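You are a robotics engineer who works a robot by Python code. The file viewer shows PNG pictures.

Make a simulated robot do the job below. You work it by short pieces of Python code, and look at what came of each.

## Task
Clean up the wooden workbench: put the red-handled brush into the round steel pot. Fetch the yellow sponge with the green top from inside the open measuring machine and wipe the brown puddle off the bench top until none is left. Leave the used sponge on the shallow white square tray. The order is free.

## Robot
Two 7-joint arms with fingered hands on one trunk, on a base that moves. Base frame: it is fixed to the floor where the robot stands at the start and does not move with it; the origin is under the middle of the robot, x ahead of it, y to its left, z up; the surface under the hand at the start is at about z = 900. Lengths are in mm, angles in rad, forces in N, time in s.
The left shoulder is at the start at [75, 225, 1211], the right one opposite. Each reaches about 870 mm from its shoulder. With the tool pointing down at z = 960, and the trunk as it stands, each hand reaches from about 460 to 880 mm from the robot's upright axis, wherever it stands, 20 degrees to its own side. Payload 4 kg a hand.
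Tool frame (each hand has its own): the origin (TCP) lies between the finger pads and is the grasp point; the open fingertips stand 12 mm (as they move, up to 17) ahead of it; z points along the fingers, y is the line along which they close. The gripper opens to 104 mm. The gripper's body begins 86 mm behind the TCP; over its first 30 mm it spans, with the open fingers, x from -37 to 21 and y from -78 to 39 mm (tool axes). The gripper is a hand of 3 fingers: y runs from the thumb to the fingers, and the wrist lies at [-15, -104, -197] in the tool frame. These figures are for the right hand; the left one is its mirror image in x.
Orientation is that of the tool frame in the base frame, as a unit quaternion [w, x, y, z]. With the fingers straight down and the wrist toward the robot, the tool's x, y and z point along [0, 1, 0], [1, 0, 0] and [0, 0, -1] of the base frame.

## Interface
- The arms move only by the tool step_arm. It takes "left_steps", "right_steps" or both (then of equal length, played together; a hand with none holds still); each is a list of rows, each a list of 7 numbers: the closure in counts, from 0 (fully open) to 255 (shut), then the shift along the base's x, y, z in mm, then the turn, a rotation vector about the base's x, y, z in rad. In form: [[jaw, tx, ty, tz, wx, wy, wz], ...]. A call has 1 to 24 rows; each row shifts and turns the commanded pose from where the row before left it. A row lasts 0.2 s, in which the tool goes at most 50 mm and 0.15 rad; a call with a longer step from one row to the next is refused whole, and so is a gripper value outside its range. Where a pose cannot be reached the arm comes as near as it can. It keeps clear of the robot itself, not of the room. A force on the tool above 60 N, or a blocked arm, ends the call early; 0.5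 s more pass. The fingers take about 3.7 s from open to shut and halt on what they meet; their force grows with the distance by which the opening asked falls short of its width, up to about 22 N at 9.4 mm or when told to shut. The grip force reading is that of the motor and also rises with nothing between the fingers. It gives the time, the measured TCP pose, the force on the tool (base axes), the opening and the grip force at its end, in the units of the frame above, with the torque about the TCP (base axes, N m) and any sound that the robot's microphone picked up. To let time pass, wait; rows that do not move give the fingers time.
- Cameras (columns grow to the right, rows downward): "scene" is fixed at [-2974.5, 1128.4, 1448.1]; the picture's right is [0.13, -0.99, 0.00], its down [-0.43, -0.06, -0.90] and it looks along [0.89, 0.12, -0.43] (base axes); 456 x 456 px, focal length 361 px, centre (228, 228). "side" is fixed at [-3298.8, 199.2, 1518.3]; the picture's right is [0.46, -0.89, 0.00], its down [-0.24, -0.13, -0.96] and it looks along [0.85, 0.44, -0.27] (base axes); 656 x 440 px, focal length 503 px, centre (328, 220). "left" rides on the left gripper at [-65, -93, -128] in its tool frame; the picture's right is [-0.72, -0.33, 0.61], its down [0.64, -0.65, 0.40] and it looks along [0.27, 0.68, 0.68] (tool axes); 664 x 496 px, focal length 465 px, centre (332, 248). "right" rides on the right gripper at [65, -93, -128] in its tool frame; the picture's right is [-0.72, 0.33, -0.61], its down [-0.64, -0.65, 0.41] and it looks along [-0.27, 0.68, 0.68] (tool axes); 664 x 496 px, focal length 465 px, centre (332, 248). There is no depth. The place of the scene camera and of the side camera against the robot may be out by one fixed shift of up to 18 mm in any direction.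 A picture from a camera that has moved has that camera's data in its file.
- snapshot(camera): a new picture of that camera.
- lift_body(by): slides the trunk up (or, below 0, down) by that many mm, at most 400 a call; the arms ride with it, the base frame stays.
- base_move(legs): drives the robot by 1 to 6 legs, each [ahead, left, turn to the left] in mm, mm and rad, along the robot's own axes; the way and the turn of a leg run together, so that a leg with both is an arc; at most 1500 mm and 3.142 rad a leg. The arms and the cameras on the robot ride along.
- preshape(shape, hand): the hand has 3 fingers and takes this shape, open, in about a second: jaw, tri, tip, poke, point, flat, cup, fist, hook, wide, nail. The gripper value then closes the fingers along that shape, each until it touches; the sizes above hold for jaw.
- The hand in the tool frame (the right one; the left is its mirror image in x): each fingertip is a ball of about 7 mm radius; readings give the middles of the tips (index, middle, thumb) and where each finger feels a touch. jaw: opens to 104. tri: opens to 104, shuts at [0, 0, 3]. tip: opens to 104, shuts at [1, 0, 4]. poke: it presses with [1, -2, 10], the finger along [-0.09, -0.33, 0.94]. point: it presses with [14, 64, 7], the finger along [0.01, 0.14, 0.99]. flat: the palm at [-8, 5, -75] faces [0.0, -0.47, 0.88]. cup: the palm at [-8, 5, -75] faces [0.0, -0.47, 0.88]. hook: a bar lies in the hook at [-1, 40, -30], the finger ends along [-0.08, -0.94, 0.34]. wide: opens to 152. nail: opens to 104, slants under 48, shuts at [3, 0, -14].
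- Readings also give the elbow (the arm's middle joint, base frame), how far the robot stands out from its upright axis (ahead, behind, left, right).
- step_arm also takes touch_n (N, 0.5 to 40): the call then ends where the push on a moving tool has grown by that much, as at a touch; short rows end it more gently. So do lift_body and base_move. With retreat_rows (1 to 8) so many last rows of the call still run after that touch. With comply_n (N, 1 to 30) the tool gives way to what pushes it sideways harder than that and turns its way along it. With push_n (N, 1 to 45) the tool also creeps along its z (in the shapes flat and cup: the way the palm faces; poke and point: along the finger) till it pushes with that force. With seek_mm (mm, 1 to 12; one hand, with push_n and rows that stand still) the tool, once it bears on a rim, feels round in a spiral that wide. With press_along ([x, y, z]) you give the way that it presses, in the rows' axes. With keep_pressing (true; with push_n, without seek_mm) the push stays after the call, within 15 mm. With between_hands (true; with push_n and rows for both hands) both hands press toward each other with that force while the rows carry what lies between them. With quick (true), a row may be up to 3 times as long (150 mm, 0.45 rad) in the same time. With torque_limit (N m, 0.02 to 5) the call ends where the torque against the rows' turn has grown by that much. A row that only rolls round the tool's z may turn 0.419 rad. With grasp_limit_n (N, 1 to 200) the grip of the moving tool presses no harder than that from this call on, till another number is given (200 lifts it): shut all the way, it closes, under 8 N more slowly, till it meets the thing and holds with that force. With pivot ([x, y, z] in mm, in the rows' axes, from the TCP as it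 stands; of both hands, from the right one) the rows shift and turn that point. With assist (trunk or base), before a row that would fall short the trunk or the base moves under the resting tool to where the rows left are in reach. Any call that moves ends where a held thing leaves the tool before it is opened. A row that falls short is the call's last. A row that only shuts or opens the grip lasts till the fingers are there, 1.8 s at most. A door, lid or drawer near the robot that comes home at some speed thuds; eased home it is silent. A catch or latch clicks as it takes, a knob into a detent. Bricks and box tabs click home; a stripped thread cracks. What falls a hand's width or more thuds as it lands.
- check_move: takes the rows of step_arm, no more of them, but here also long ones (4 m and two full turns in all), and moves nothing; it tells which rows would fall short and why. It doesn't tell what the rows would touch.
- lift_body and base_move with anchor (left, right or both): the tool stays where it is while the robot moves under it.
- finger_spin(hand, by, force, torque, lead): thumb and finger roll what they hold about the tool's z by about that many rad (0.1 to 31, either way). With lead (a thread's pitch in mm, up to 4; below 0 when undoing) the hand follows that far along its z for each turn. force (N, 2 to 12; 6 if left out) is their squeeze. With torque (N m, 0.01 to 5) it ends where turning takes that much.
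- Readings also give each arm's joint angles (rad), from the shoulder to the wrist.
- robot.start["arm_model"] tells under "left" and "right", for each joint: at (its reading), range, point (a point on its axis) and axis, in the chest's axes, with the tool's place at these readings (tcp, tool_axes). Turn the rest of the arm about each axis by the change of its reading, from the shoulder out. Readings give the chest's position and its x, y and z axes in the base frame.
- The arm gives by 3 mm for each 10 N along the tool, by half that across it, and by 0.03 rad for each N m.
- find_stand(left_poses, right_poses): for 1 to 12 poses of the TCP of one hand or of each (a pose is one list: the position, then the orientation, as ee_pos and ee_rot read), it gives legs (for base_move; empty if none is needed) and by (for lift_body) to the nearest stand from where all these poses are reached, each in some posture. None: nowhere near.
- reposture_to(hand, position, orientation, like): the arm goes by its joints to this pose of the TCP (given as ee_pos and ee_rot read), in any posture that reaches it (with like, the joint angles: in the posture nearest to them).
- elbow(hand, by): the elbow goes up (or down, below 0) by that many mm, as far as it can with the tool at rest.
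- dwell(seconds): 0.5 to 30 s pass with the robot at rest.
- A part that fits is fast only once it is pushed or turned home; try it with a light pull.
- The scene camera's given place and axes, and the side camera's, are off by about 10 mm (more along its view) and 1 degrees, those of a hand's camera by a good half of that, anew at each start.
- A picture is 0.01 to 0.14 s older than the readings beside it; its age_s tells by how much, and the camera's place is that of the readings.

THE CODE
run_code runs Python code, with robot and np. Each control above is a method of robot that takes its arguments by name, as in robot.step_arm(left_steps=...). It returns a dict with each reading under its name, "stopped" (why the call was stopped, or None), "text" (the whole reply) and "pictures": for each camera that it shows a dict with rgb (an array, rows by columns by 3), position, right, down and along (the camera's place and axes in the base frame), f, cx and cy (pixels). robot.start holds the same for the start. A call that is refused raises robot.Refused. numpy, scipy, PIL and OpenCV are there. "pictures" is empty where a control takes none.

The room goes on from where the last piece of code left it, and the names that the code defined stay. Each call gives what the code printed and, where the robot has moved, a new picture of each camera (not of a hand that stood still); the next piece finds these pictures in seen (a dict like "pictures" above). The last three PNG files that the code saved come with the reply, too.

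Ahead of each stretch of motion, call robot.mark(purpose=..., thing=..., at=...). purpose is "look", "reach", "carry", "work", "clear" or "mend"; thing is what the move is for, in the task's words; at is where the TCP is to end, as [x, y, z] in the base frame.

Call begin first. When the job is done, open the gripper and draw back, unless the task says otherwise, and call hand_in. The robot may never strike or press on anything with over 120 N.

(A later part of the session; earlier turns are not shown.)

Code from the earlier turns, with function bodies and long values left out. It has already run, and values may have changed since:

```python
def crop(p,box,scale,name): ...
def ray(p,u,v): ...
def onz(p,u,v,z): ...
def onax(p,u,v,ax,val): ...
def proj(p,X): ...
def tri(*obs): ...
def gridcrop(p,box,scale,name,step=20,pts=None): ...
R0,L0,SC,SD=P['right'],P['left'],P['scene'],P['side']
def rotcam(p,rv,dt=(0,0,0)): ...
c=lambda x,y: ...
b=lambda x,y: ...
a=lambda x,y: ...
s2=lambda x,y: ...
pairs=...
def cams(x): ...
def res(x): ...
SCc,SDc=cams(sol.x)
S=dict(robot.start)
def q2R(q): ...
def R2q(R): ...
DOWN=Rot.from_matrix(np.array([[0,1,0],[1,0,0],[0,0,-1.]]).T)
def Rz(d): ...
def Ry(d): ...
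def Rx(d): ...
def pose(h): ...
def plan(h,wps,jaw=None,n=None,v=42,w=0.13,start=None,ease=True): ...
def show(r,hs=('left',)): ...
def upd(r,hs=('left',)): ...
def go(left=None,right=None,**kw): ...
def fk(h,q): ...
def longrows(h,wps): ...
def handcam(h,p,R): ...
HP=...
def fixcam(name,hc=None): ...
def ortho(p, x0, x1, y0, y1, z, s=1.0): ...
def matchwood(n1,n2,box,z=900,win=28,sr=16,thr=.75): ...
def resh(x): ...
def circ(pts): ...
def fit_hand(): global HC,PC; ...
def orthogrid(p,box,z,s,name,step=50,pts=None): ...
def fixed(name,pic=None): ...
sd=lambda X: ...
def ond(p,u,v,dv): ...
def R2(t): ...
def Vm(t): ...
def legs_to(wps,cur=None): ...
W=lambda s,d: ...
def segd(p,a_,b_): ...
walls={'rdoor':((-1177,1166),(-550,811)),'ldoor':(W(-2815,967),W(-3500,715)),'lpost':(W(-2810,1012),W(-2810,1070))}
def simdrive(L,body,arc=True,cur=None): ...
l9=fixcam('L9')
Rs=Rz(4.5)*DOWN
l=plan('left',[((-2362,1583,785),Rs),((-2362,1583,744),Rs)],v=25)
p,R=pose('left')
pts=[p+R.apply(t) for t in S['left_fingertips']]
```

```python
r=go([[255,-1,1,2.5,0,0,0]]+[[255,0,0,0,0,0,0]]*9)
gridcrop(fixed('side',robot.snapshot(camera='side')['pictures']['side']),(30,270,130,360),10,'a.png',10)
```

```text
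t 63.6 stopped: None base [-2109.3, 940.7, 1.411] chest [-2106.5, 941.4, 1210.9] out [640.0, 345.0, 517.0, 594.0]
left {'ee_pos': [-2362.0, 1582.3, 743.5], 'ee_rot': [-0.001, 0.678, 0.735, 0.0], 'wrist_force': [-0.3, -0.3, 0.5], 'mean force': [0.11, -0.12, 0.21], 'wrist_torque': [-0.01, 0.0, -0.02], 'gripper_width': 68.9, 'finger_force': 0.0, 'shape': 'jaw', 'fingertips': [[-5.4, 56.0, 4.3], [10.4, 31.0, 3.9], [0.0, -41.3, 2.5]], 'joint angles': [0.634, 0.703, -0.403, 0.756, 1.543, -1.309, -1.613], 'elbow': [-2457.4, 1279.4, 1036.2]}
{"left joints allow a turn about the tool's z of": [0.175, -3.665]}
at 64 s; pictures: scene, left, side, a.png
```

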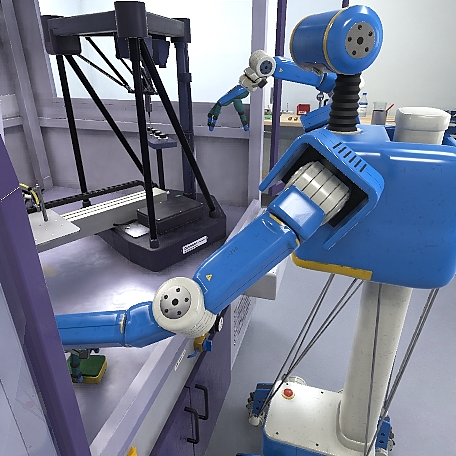

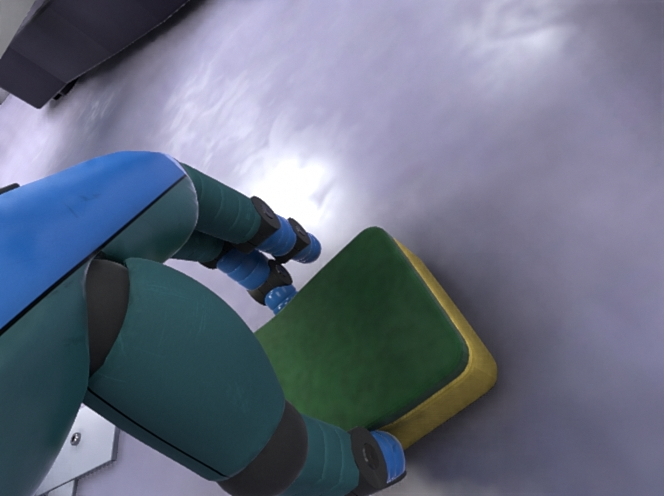

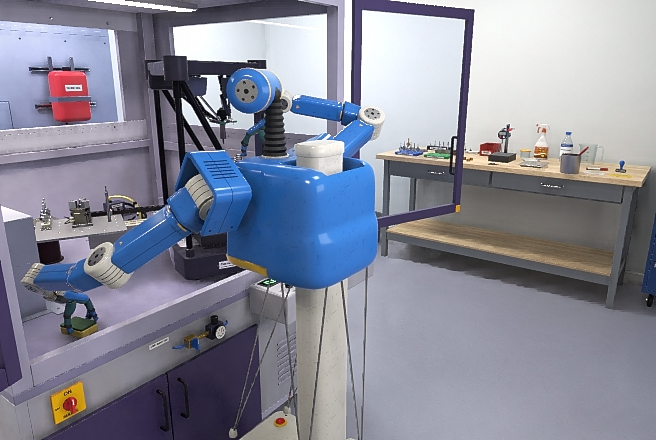

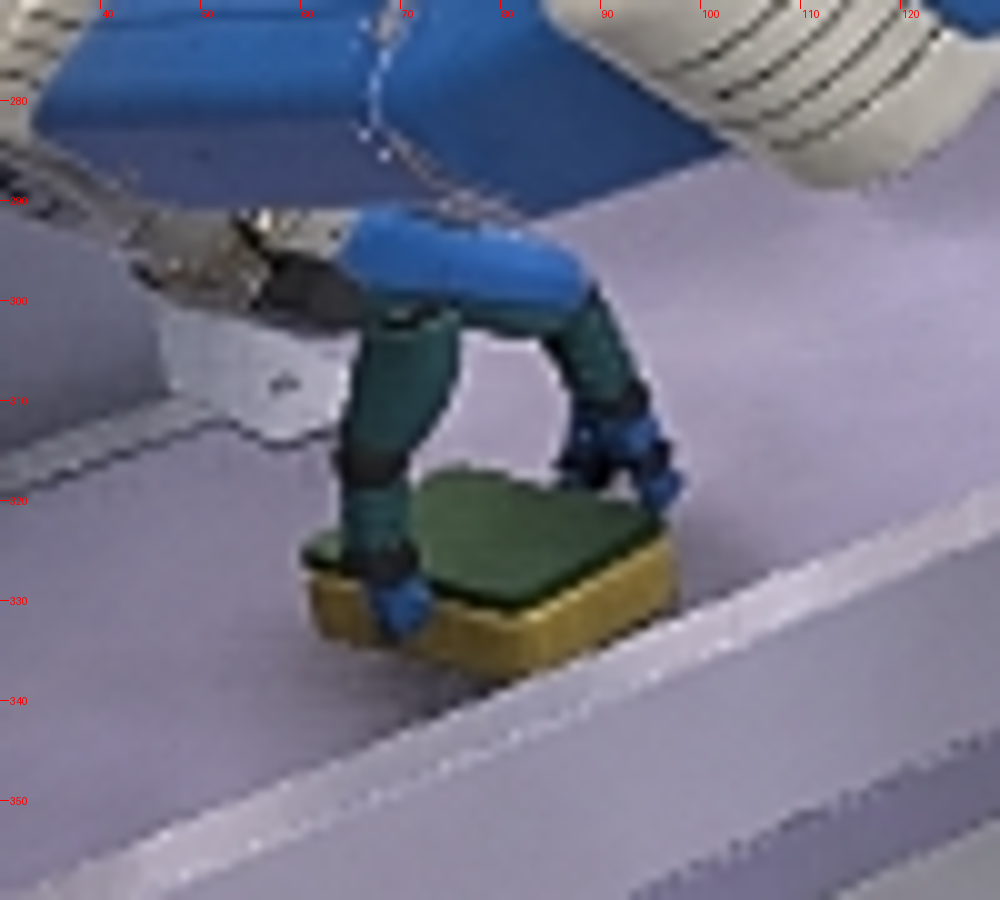

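```python
print(r['text'])
r=upd(robot.dwell(seconds=1.0))
```

```text
time_s: 63.6
left_ee_pos: [-2362.0, 1582.3, 743.5]
left_ee_rot: [-0.001, 0.678, 0.735, 0.0]
left_wrist_force: [-0.3, -0.3, 0.5]
left_mean force: [0.11, -0.12, 0.21]
left_wrist_torque: [-0.01, 0.0, -0.02]
left_gripper_width: 68.9
left_finger_force: 0.0
left_shape: jaw
left_fingertips: [[-5.4, 56.0, 4.3], [10.4, 31.0, 3.9], [0.0, -41.3, 2.5]]
left_joint angles: [0.634, 0.703, -0.403, 0.756, 1.543, -1.309, -1.613]
left_elbow: [-2457.4, 1279.4, 1036.2]
right_ee_pos: [-1745.4, 1303.8, 1231.5]
right_ee_rot: [0.002, -0.053, 0.999, 0.002]
right_wrist_force: [-0.1, 0.5, 0.0]
right_mean force: [-0.06, 0.14, 0.09]
right_wrist_torque: [-0.04, -0.02, 0.0]
right_gripper_width: 103.9
right_finger_force: 0.1
right_shape: jaw
right_fingertips: [[5.9, 57.8, 3.1], [-11.2, 59.4, 4.7], [0.0, -59.1, 2.0]]
right_joint angles: [1.21, 2.061, -0.681, 2.251, -1.176, 1.155, -2.71]
right_elbow: [-1590.8, 914.6, 1350.1]
left joints allow a turn about the tool's z of: [0.175, -3.665]
trunk travel left (down, up): [-626.0, 314.0]
robot x, y, heading: [-2109.3, 940.7, 1.411]
stands out: [640.0, 345.0, 517.0, 594.0]
chest position: [-2106.5, 941.4, 1210.9]
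chest axes: [[0.158, 0.9874, -0.002], [-0.9874, 0.158, 0.0001], [0.0004, 0.002, 1.0]]
t 64.6 stopped: None base [-2109.3, 940.7, 1.411] chest [-2106.5, 941.4, 1210.9] out [640.0, 345.0, 517.0, 594.0]
left {'ee_pos': [-2362.0, 1582.3, 743.6], 'ee_rot': [-0.001, 0.678, 0.735, 0.0], 'wrist_force': [-0.1, 0.3, 0.4], 'mean force': [0.14, -0.26, 0.31], 'wrist_torque': [0.01, 0.0, 0.0], 'gripper_width': 66.7, 'finger_force': 0.0, 'shape': 'jaw', 'fingertips': [[-5.4, 56.0, 4.3], [11.4, 20.6, 5.0], [0.1, -44.7, 2.6]], 'joint angles': [0.634, 0.703, -0.403, 0.757, 1.543, -1.309, -1.613], 'elbow': [-2457.4, 1279.4, 1036.2]}
at 65 s; pictures: scene, side
```

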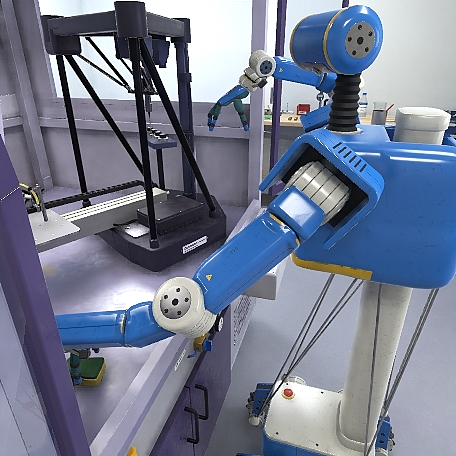

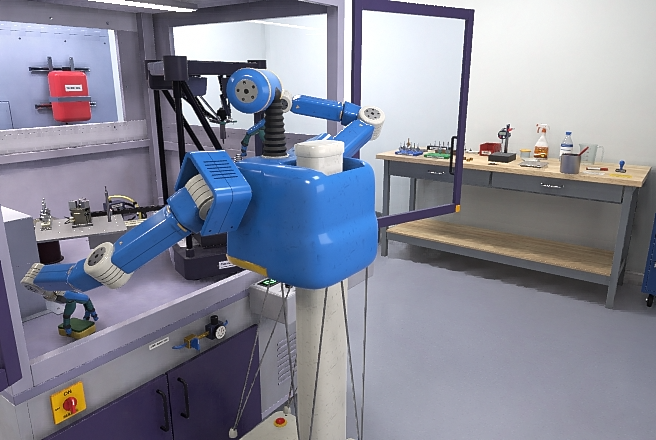

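```python
sn=robot.snapshot(camera='left');gridcrop(sn['pictures']['left'],(150,150,560,496),3,'b.png',20)
gridcrop(fixed('side',robot.snapshot(camera='side')['pictures']['side']),(30,270,130,360),10,'a.png',10)
gridcrop(robot.snapshot(camera='scene')['pictures']['scene'],(40,320,140,400),10,'c.png',10)
```

```text
at 65 s; pictures: b.png, a.png, c.png
```

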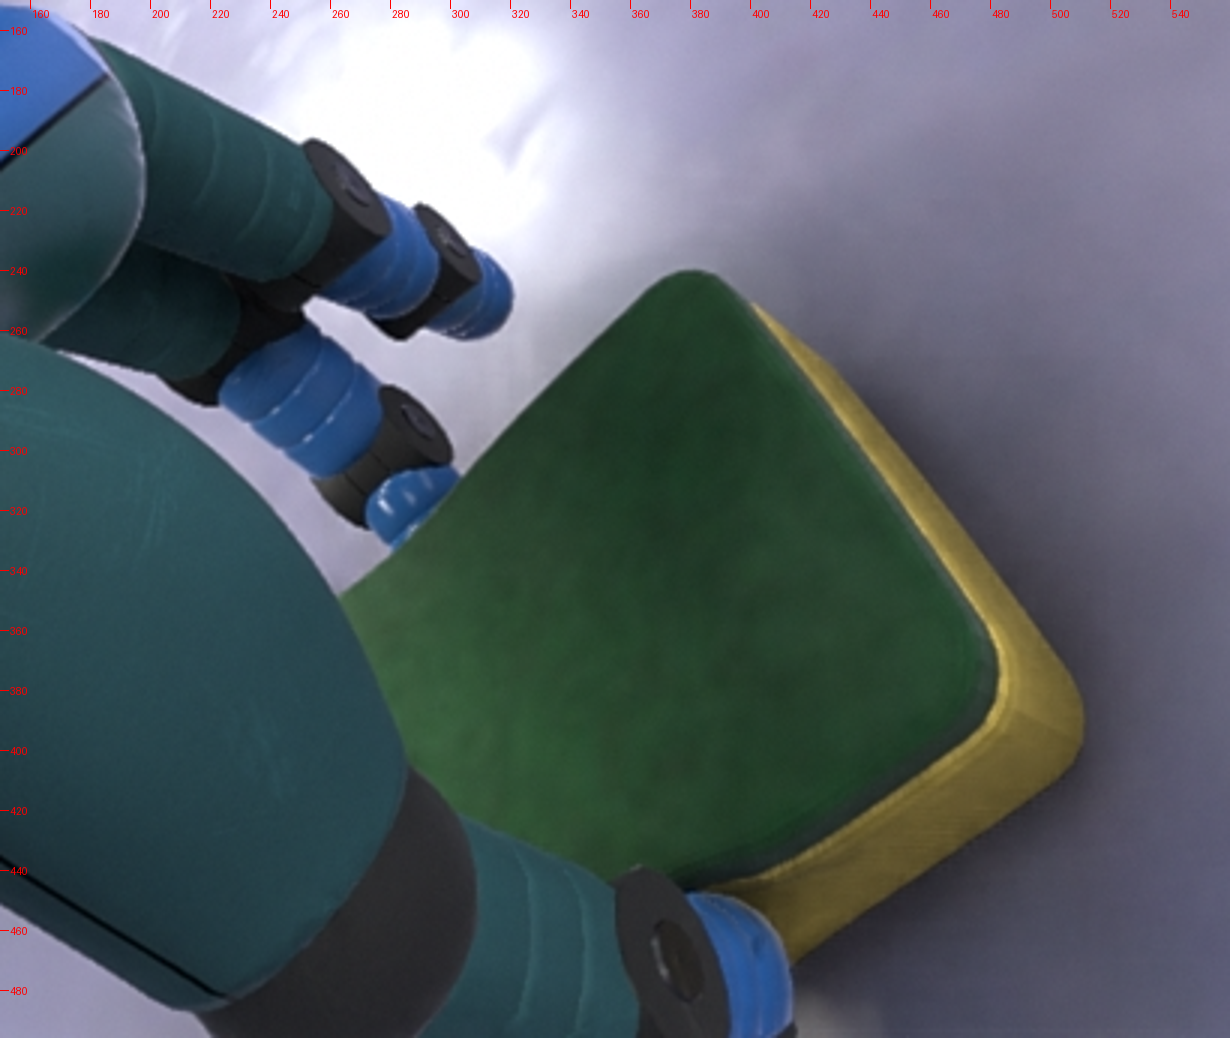

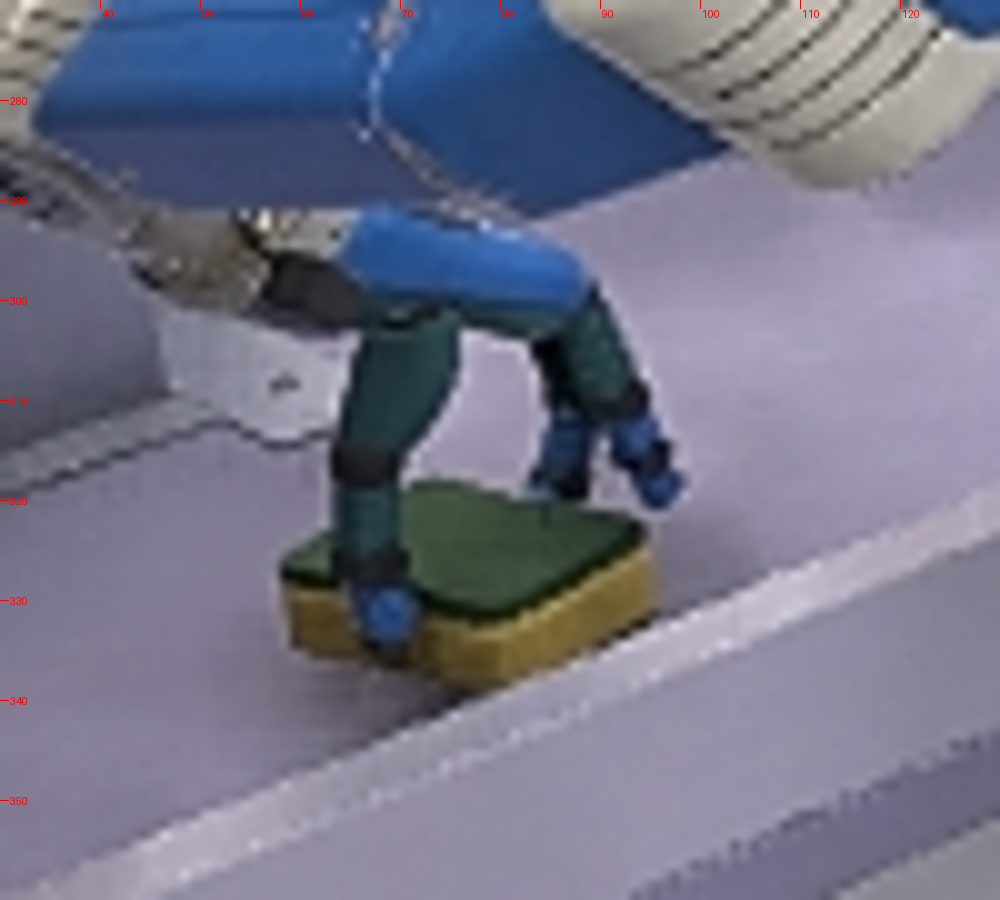

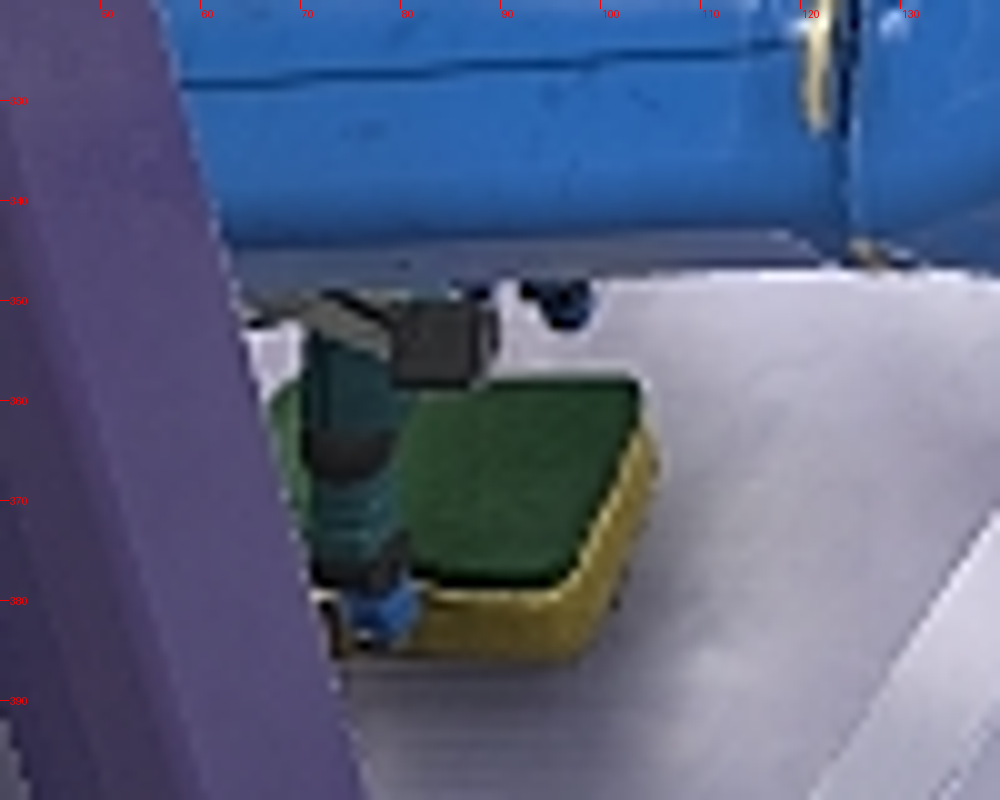

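```python
r=upd(robot.dwell(seconds=2.0))
sn=robot.snapshot(camera='left');gridcrop(sn['pictures']['left'],(150,150,560,496),2,'b.png',20)
```

```text
t 66.8 stopped: None base [-2109.3, 940.7, 1.411] chest [-2107.6, 940.5, 1211.0] out [639.0, 345.0, 517.0, 595.0]
left {'ee_pos': [-2361.5, 1582.8, 745.5], 'ee_rot': [-0.002, 0.678, 0.735, 0.001], 'wrist_force': [0.9, 0.1, 2.2], 'mean force': [0.41, 0.35, 1.13], 'wrist_torque': [0.04, -0.01, -0.03], 'gripper_width': 14.8, 'finger_force': 22.5, 'shape': 'jaw', 'fingertips': [[-5.1, 22.1, 3.4], [10.5, 7.7, 7.6], [-7.2, -14.8, 2.7]], 'joint angles': [0.634, 0.703, -0.401, 0.759, 1.543, -1.309, -1.613], 'elbow': [-2458.8, 1276.9, 1032.8]}
at 67 s; pictures: scene, left, side, b.png
```

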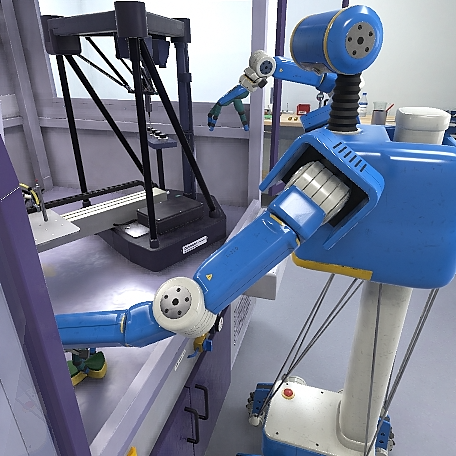

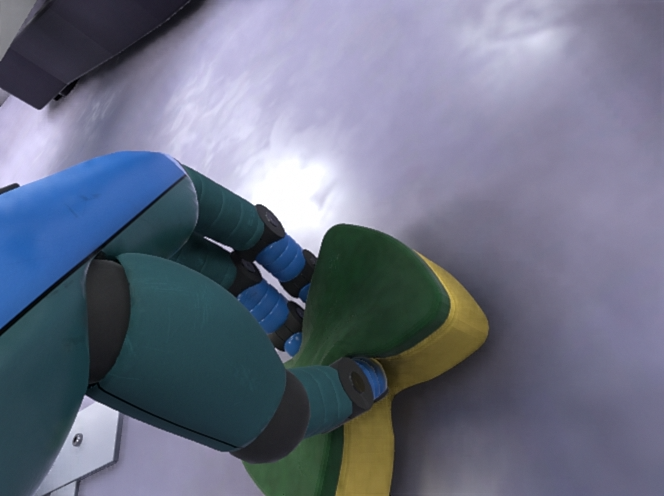

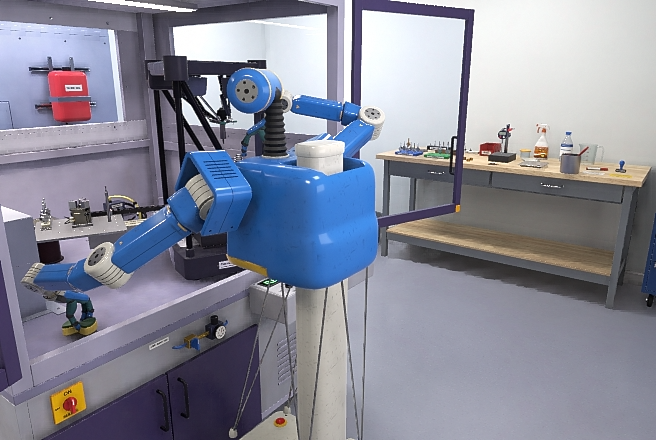

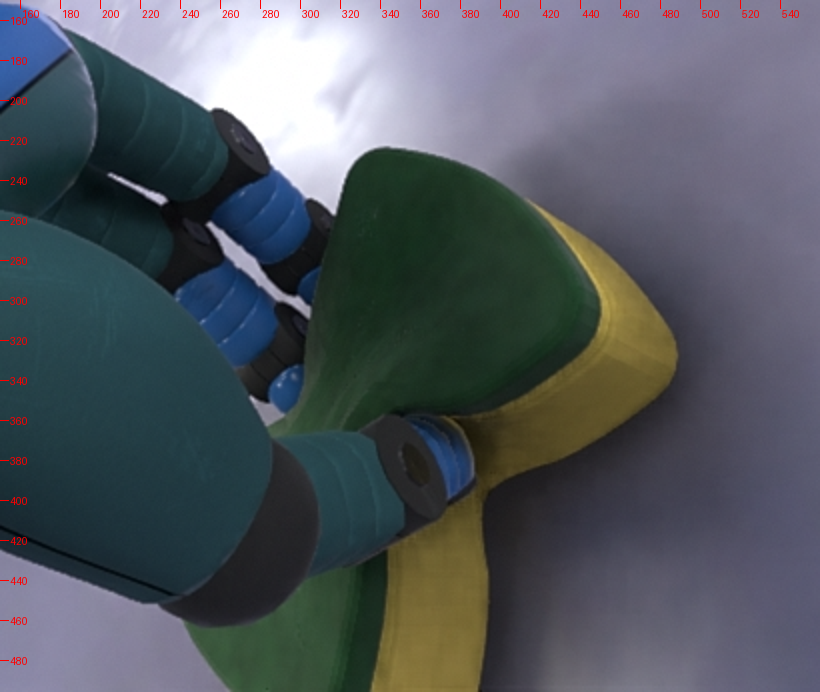

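```python
r=go([[160,0,0,0,0,0,0]]*5)
gridcrop(fixed('side',robot.snapshot(camera='side')['pictures']['side']),(30,270,130,360),10,'a.png',10)
```

```text
t 68.9 stopped: None base [-2109.3, 940.7, 1.411] chest [-2107.9, 940.8, 1211.0] out [640.0, 345.0, 517.0, 594.0]
left {'ee_pos': [-2362.4, 1581.6, 743.0], 'ee_rot': [-0.001, 0.678, 0.735, 0.0], 'wrist_force': [-0.4, 0.8, 0.8], 'mean force': [0.13, -0.15, 0.6], 'wrist_torque': [-0.04, 0.05, 0.01], 'gripper_width': 35.9, 'finger_force': 1.8, 'shape': 'jaw', 'fingertips': [[-6.1, 25.5, 4.4], [10.4, 27.4, 4.1], [-0.2, -26.0, 3.0]], 'joint angles': [0.634, 0.703, -0.403, 0.757, 1.543, -1.309, -1.613], 'elbow': [-2459.7, 1277.5, 1033.0]}
{"left joints allow a turn about the tool's z of": [0.175, -3.665]}
at 69 s; pictures: scene, left, side, a.png
```

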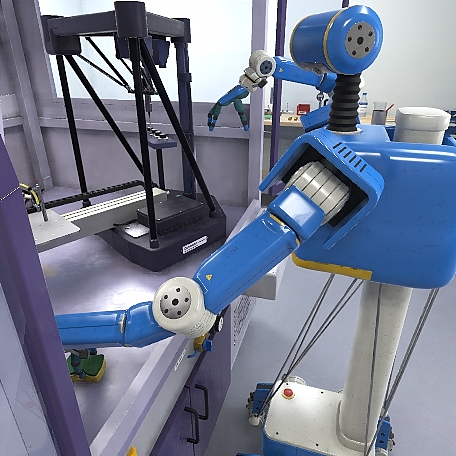

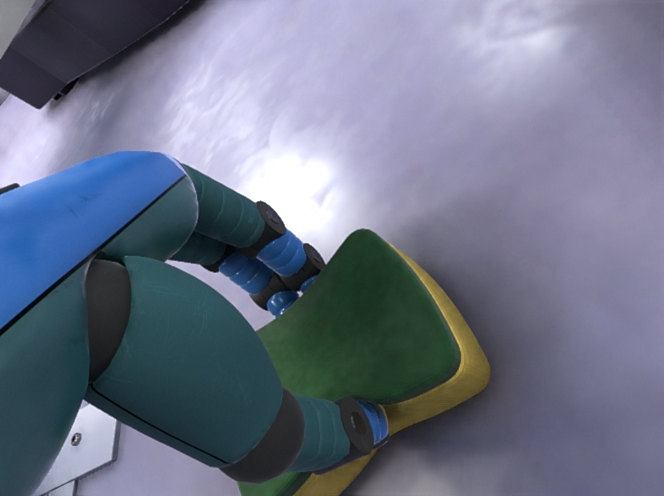

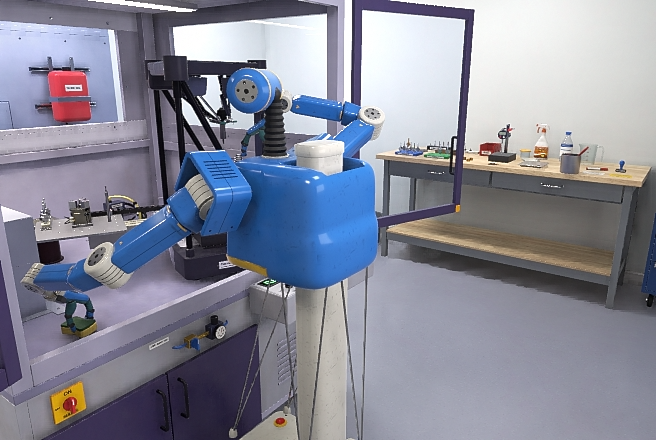

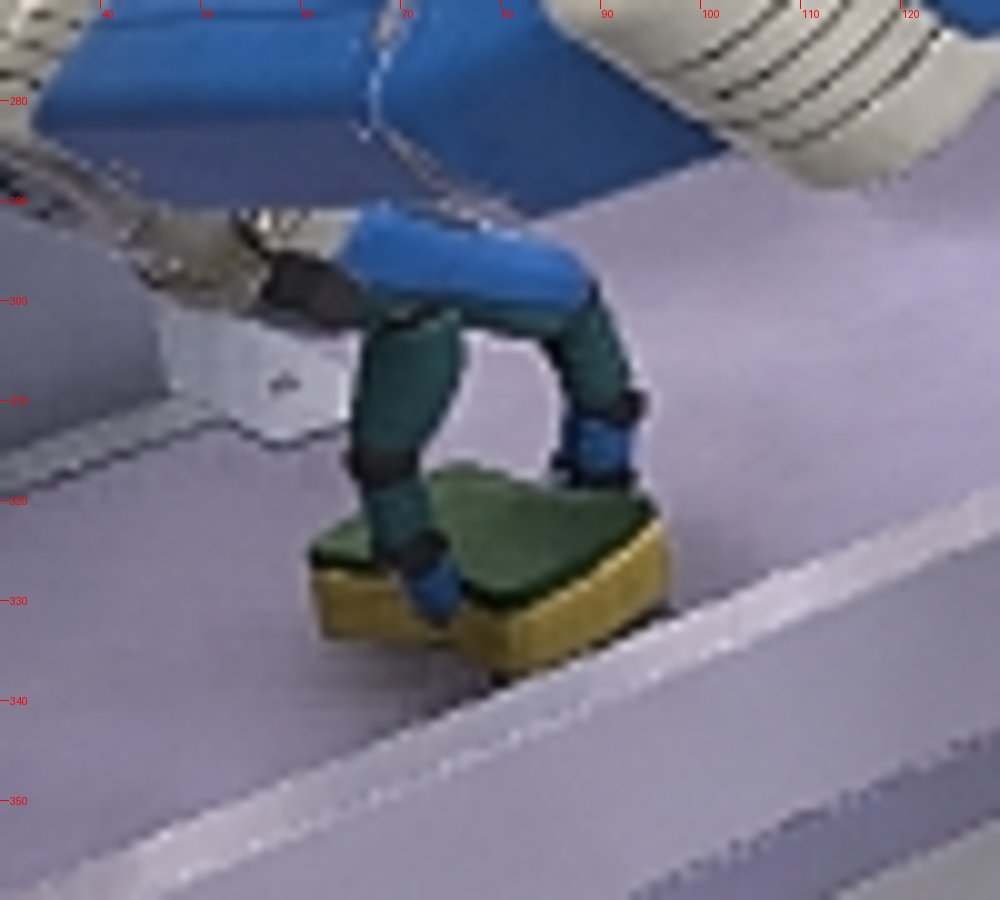

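```python
robot.mark(purpose='carry',thing='yellow sponge with the green top',at=[510,820,925])
p,R=pose('left')
r=go(plan('left',[(p+[0,0,50],R),(p+[8,-15,130],Rz(12)*R)],v=25))
gridcrop(fixed('side',robot.snapshot(camera='side')['pictures']['side']),(30,250,130,340),10,'a.png',10)
```

```text
t 71.0 stopped: None base [-2109.3, 940.7, 1.411] chest [-2108.2, 939.7, 1209.5] out [629.0, 345.0, 542.0, 594.0]
left {'ee_pos': [-2355.8, 1567.6, 872.9], 'ee_rot': [-0.003, 0.599, 0.801, -0.001], 'wrist_force': [0.8, 0.4, 0.0], 'wrist_torque': [0.01, 0.0, 0.01], 'gripper_width': 38.6, 'finger_force': 1.1, 'shape': 'jaw', 'fingertips': [[-5.4, 27.4, 5.1], [10.9, 28.2, 3.9], [0.4, -30.1, 4.0]], 'joint angles': [0.494, 0.949, -0.326, 1.354, 1.559, -1.293, -1.03], 'elbow': [-2529.2, 1237.0, 1063.1]}
{"left joints allow a turn about the tool's z of": [2.094, -2.443]}
at 71 s; pictures: scene, left, side, a.png
```

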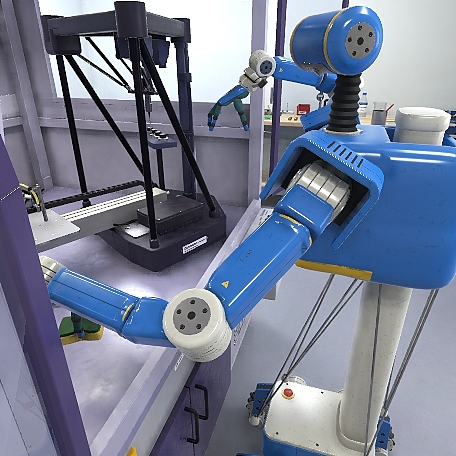

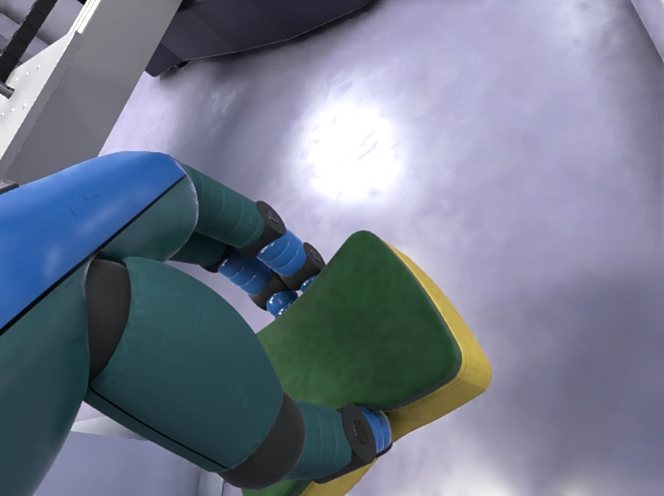

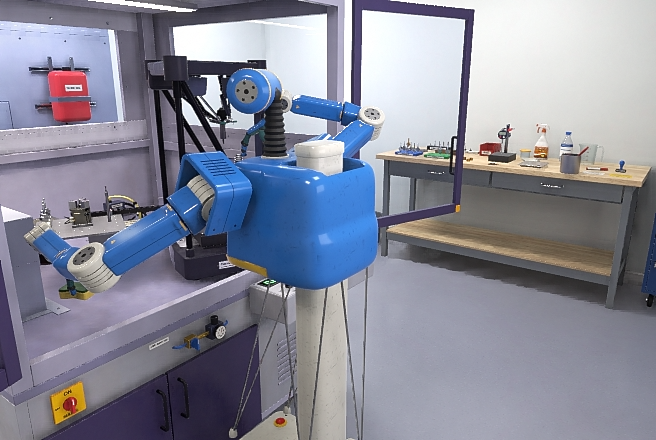

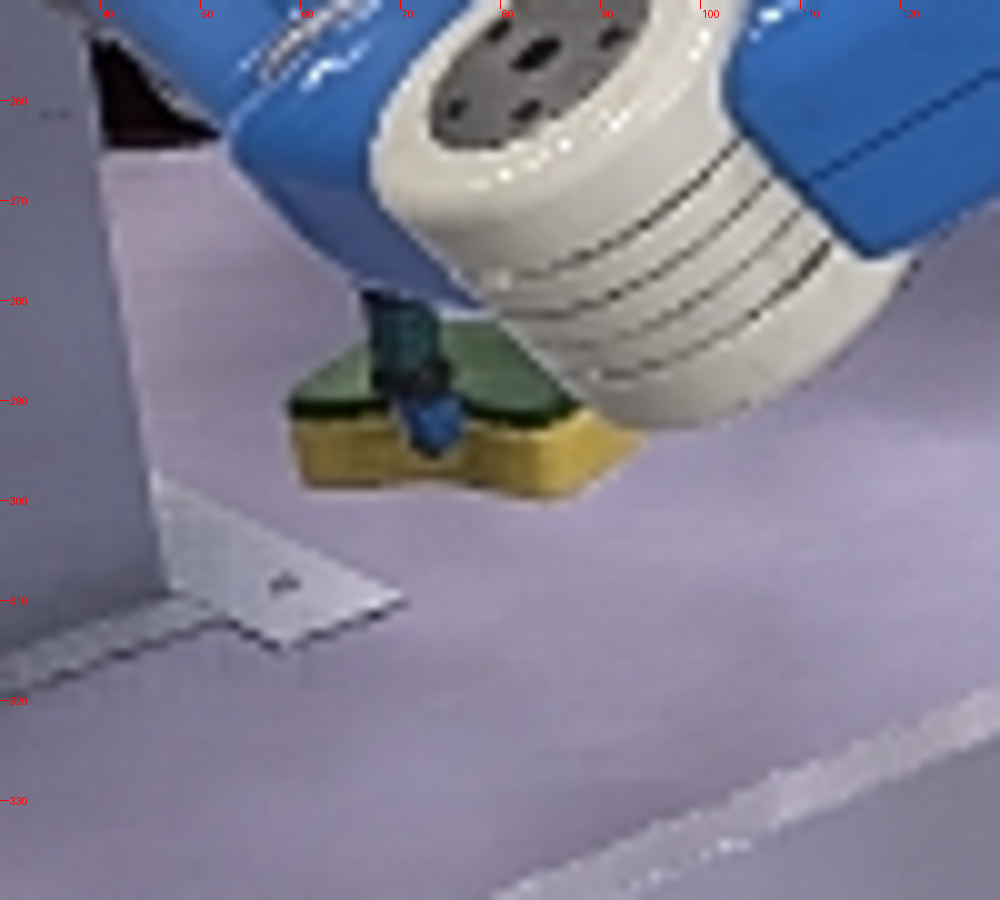

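```python
def rel(a_,l_,z):
    x,y,h=S['robot x, y, heading'];return np.r_[np.array([x,y])+R2(h)@np.array([a_,l_]),z]
hd=np.degrees(S['robot x, y, heading'][2])
l=plan('left',[(rel(520,290,1010),Rz(hd-35)*DOWN),(rel(480,240,1130),Rz(hd)*DOWN)],jaw=175,v=32,w=.1)
print(robot.check_move(left_steps=l)['text'])
r=go(l)
```

```text
every row is in reach
left fingertips at the last pose, as now bent (base frame): [[-2259.0, 1479.0, 1126.0], [-2275.0, 1482.0, 1127.0], [-2273.0, 1423.0, 1127.0]]
t 74.5 stopped: None base [-2109.3, 940.7, 1.411] chest [-2107.9, 939.4, 1209.5] out [546.0, 345.0, 580.0, 594.0]
left {'ee_pos': [-2270.2, 1454.2, 1130.3], 'ee_rot': [0.001, 0.078, 0.997, 0.001], 'wrist_force': [-0.2, -0.4, -0.5], 'wrist_torque': [-0.01, 0.02, 0.05], 'gripper_width': 33.7, 'finger_force': 2.1, 'shape': 'jaw', 'fingertips': [[-7.1, 25.5, 4.8], [11.1, 27.2, 5.1], [0.2, -28.0, 3.5]], 'joint angles': [0.757, 1.253, -0.237, 2.3, 1.194, -1.719, 0.972], 'elbow': [-2568.6, 1250.3, 1180.8]}
{"left joints allow a turn about the tool's z of": [3.84, -2.443]}
at 75 s; pictures: scene, left, side
```

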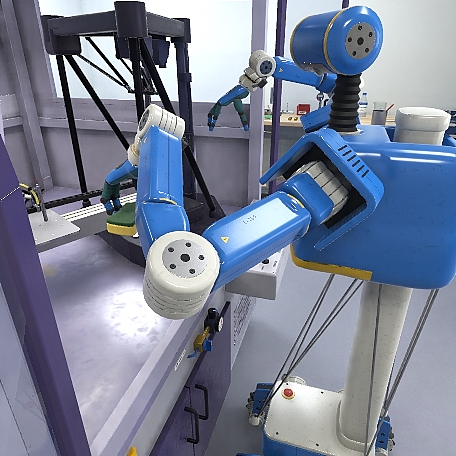

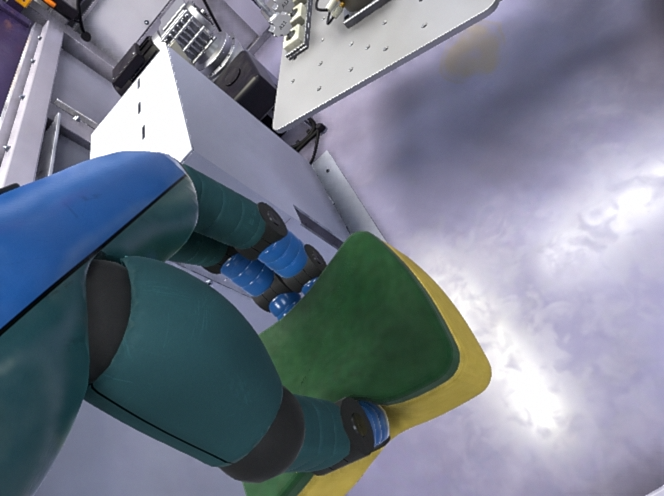

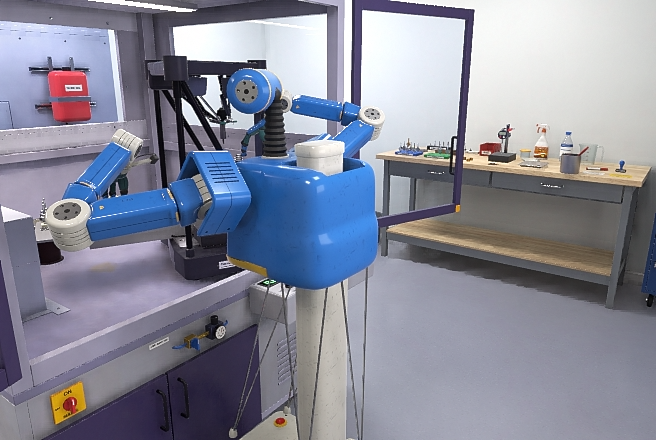

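```python
body=[(480,240,70),(376,255,80),(233,503,80),(420,-300,80),(59,-512,80),(-100,100,130),(60,260,100),(-100,-100,130)]
walls['rpost']=(W(-1420,1000),W(-1345,967))
L=legs_to([(*W(-2190,270),81),(-1550,170,55),(-750,0,0),(-200,80,-9),(-150,630,-9)])
print(np.round(L,2),simdrive(L[1:],body,cur=[*W(-2190,270),1.414]))
robot.mark(purpose='carry',thing='yellow sponge with the green top',at=[510,820,925])
r=upd(robot.base_move(legs=L))
```

```text
[[-329.1  -40.9    0. ]
 [-195.1 -699.8   -0.5]
 [ 656.  -540.7   -1. ]
 [ 542.6  123.    -0.2]
 [ -36.6  551.     0. ]] ({'rdoor': 171, 'ldoor': 372, 'lpost': 391, 'rpost': 345}, array([-150. ,  630.6,   -0.2]))
t 90.5 stopped: None base [-185.4, 726.2, -0.094] chest [-182.9, 725.1, 1210.1] out [546.0, 340.0, 581.0, 593.0]
left {'ee_pos': [320.4, 918.9, 1130.5], 'ee_rot': [0.001, 0.739, 0.673, 0.0], 'wrist_force': [-0.2, -0.3, 0.5], 'wrist_torque': [-0.02, 0.03, -0.03], 'gripper_width': 33.5, 'finger_force': 2.2, 'shape': 'jaw', 'fingertips': [[-7.1, 25.5, 4.8], [11.1, 27.2, 5.1], [0.2, -28.0, 3.5]], 'joint angles': [0.756, 1.253, -0.236, 2.302, 1.194, -1.717, 0.972], 'elbow': [99.3, 1202.5, 1178.6]}
{'cut short': 'leg 3'}
at 90 s; pictures: scene, right, left, side
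```

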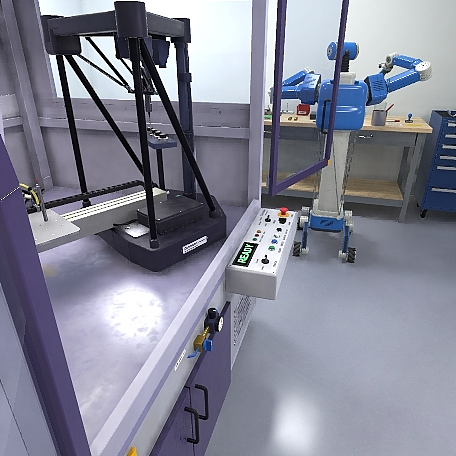

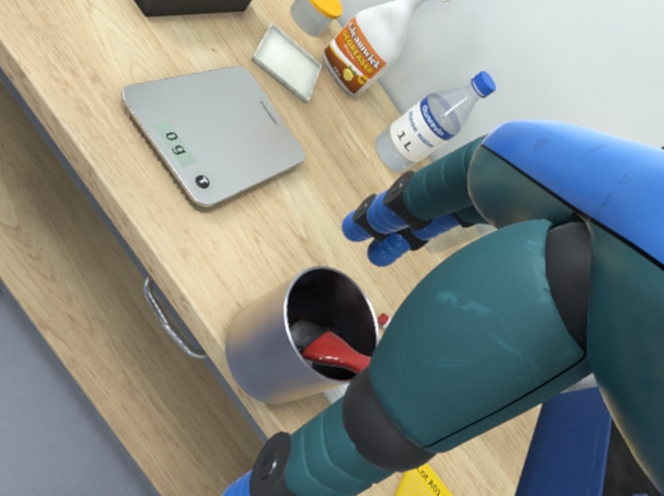

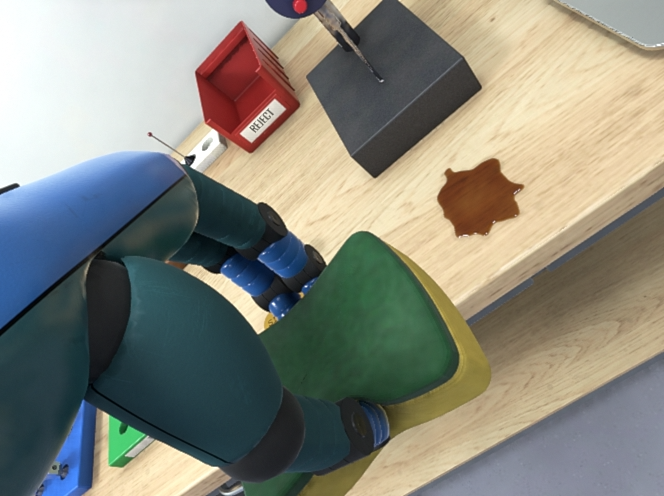

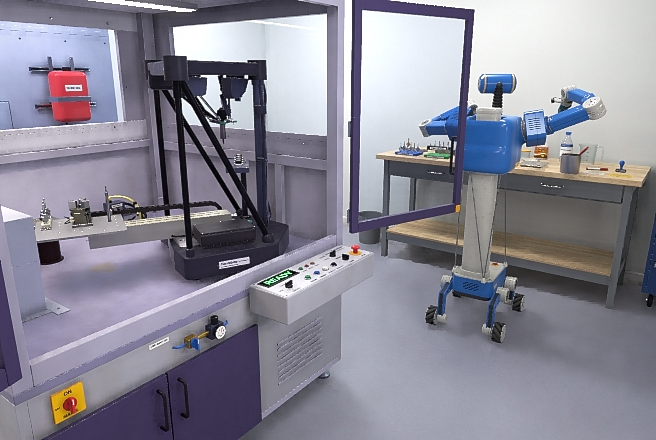

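```python
HP['L11']=('left',seen['left'],*pose('left'));HP['R11']=('right',seen['right'],*pose('right'))
l11,r11=fixcam('L11'),fixcam('R11')
orthogrid(l11,(360,820,560,1100),900,2.5,'a.png',50)
gridcrop(r11,(220,0,440,130),6,'b.png',10)
gridcrop(L0,(250,150,400,330),7,'c.png',10)
print('probe',onz(l11,381,80,950),'granite top',[onz(l11,*uv,950) for uv in [(306,77),(349,154),(463,58)]])
```

```text
probe [688.8 793.9 950. ] granite top [array([828.1, 848.8, 950. ]), array([637.2, 877.3, 950. ]), array([609., 731., 950.])]
at 90 s; pictures: a.png, b.png, c.png
```

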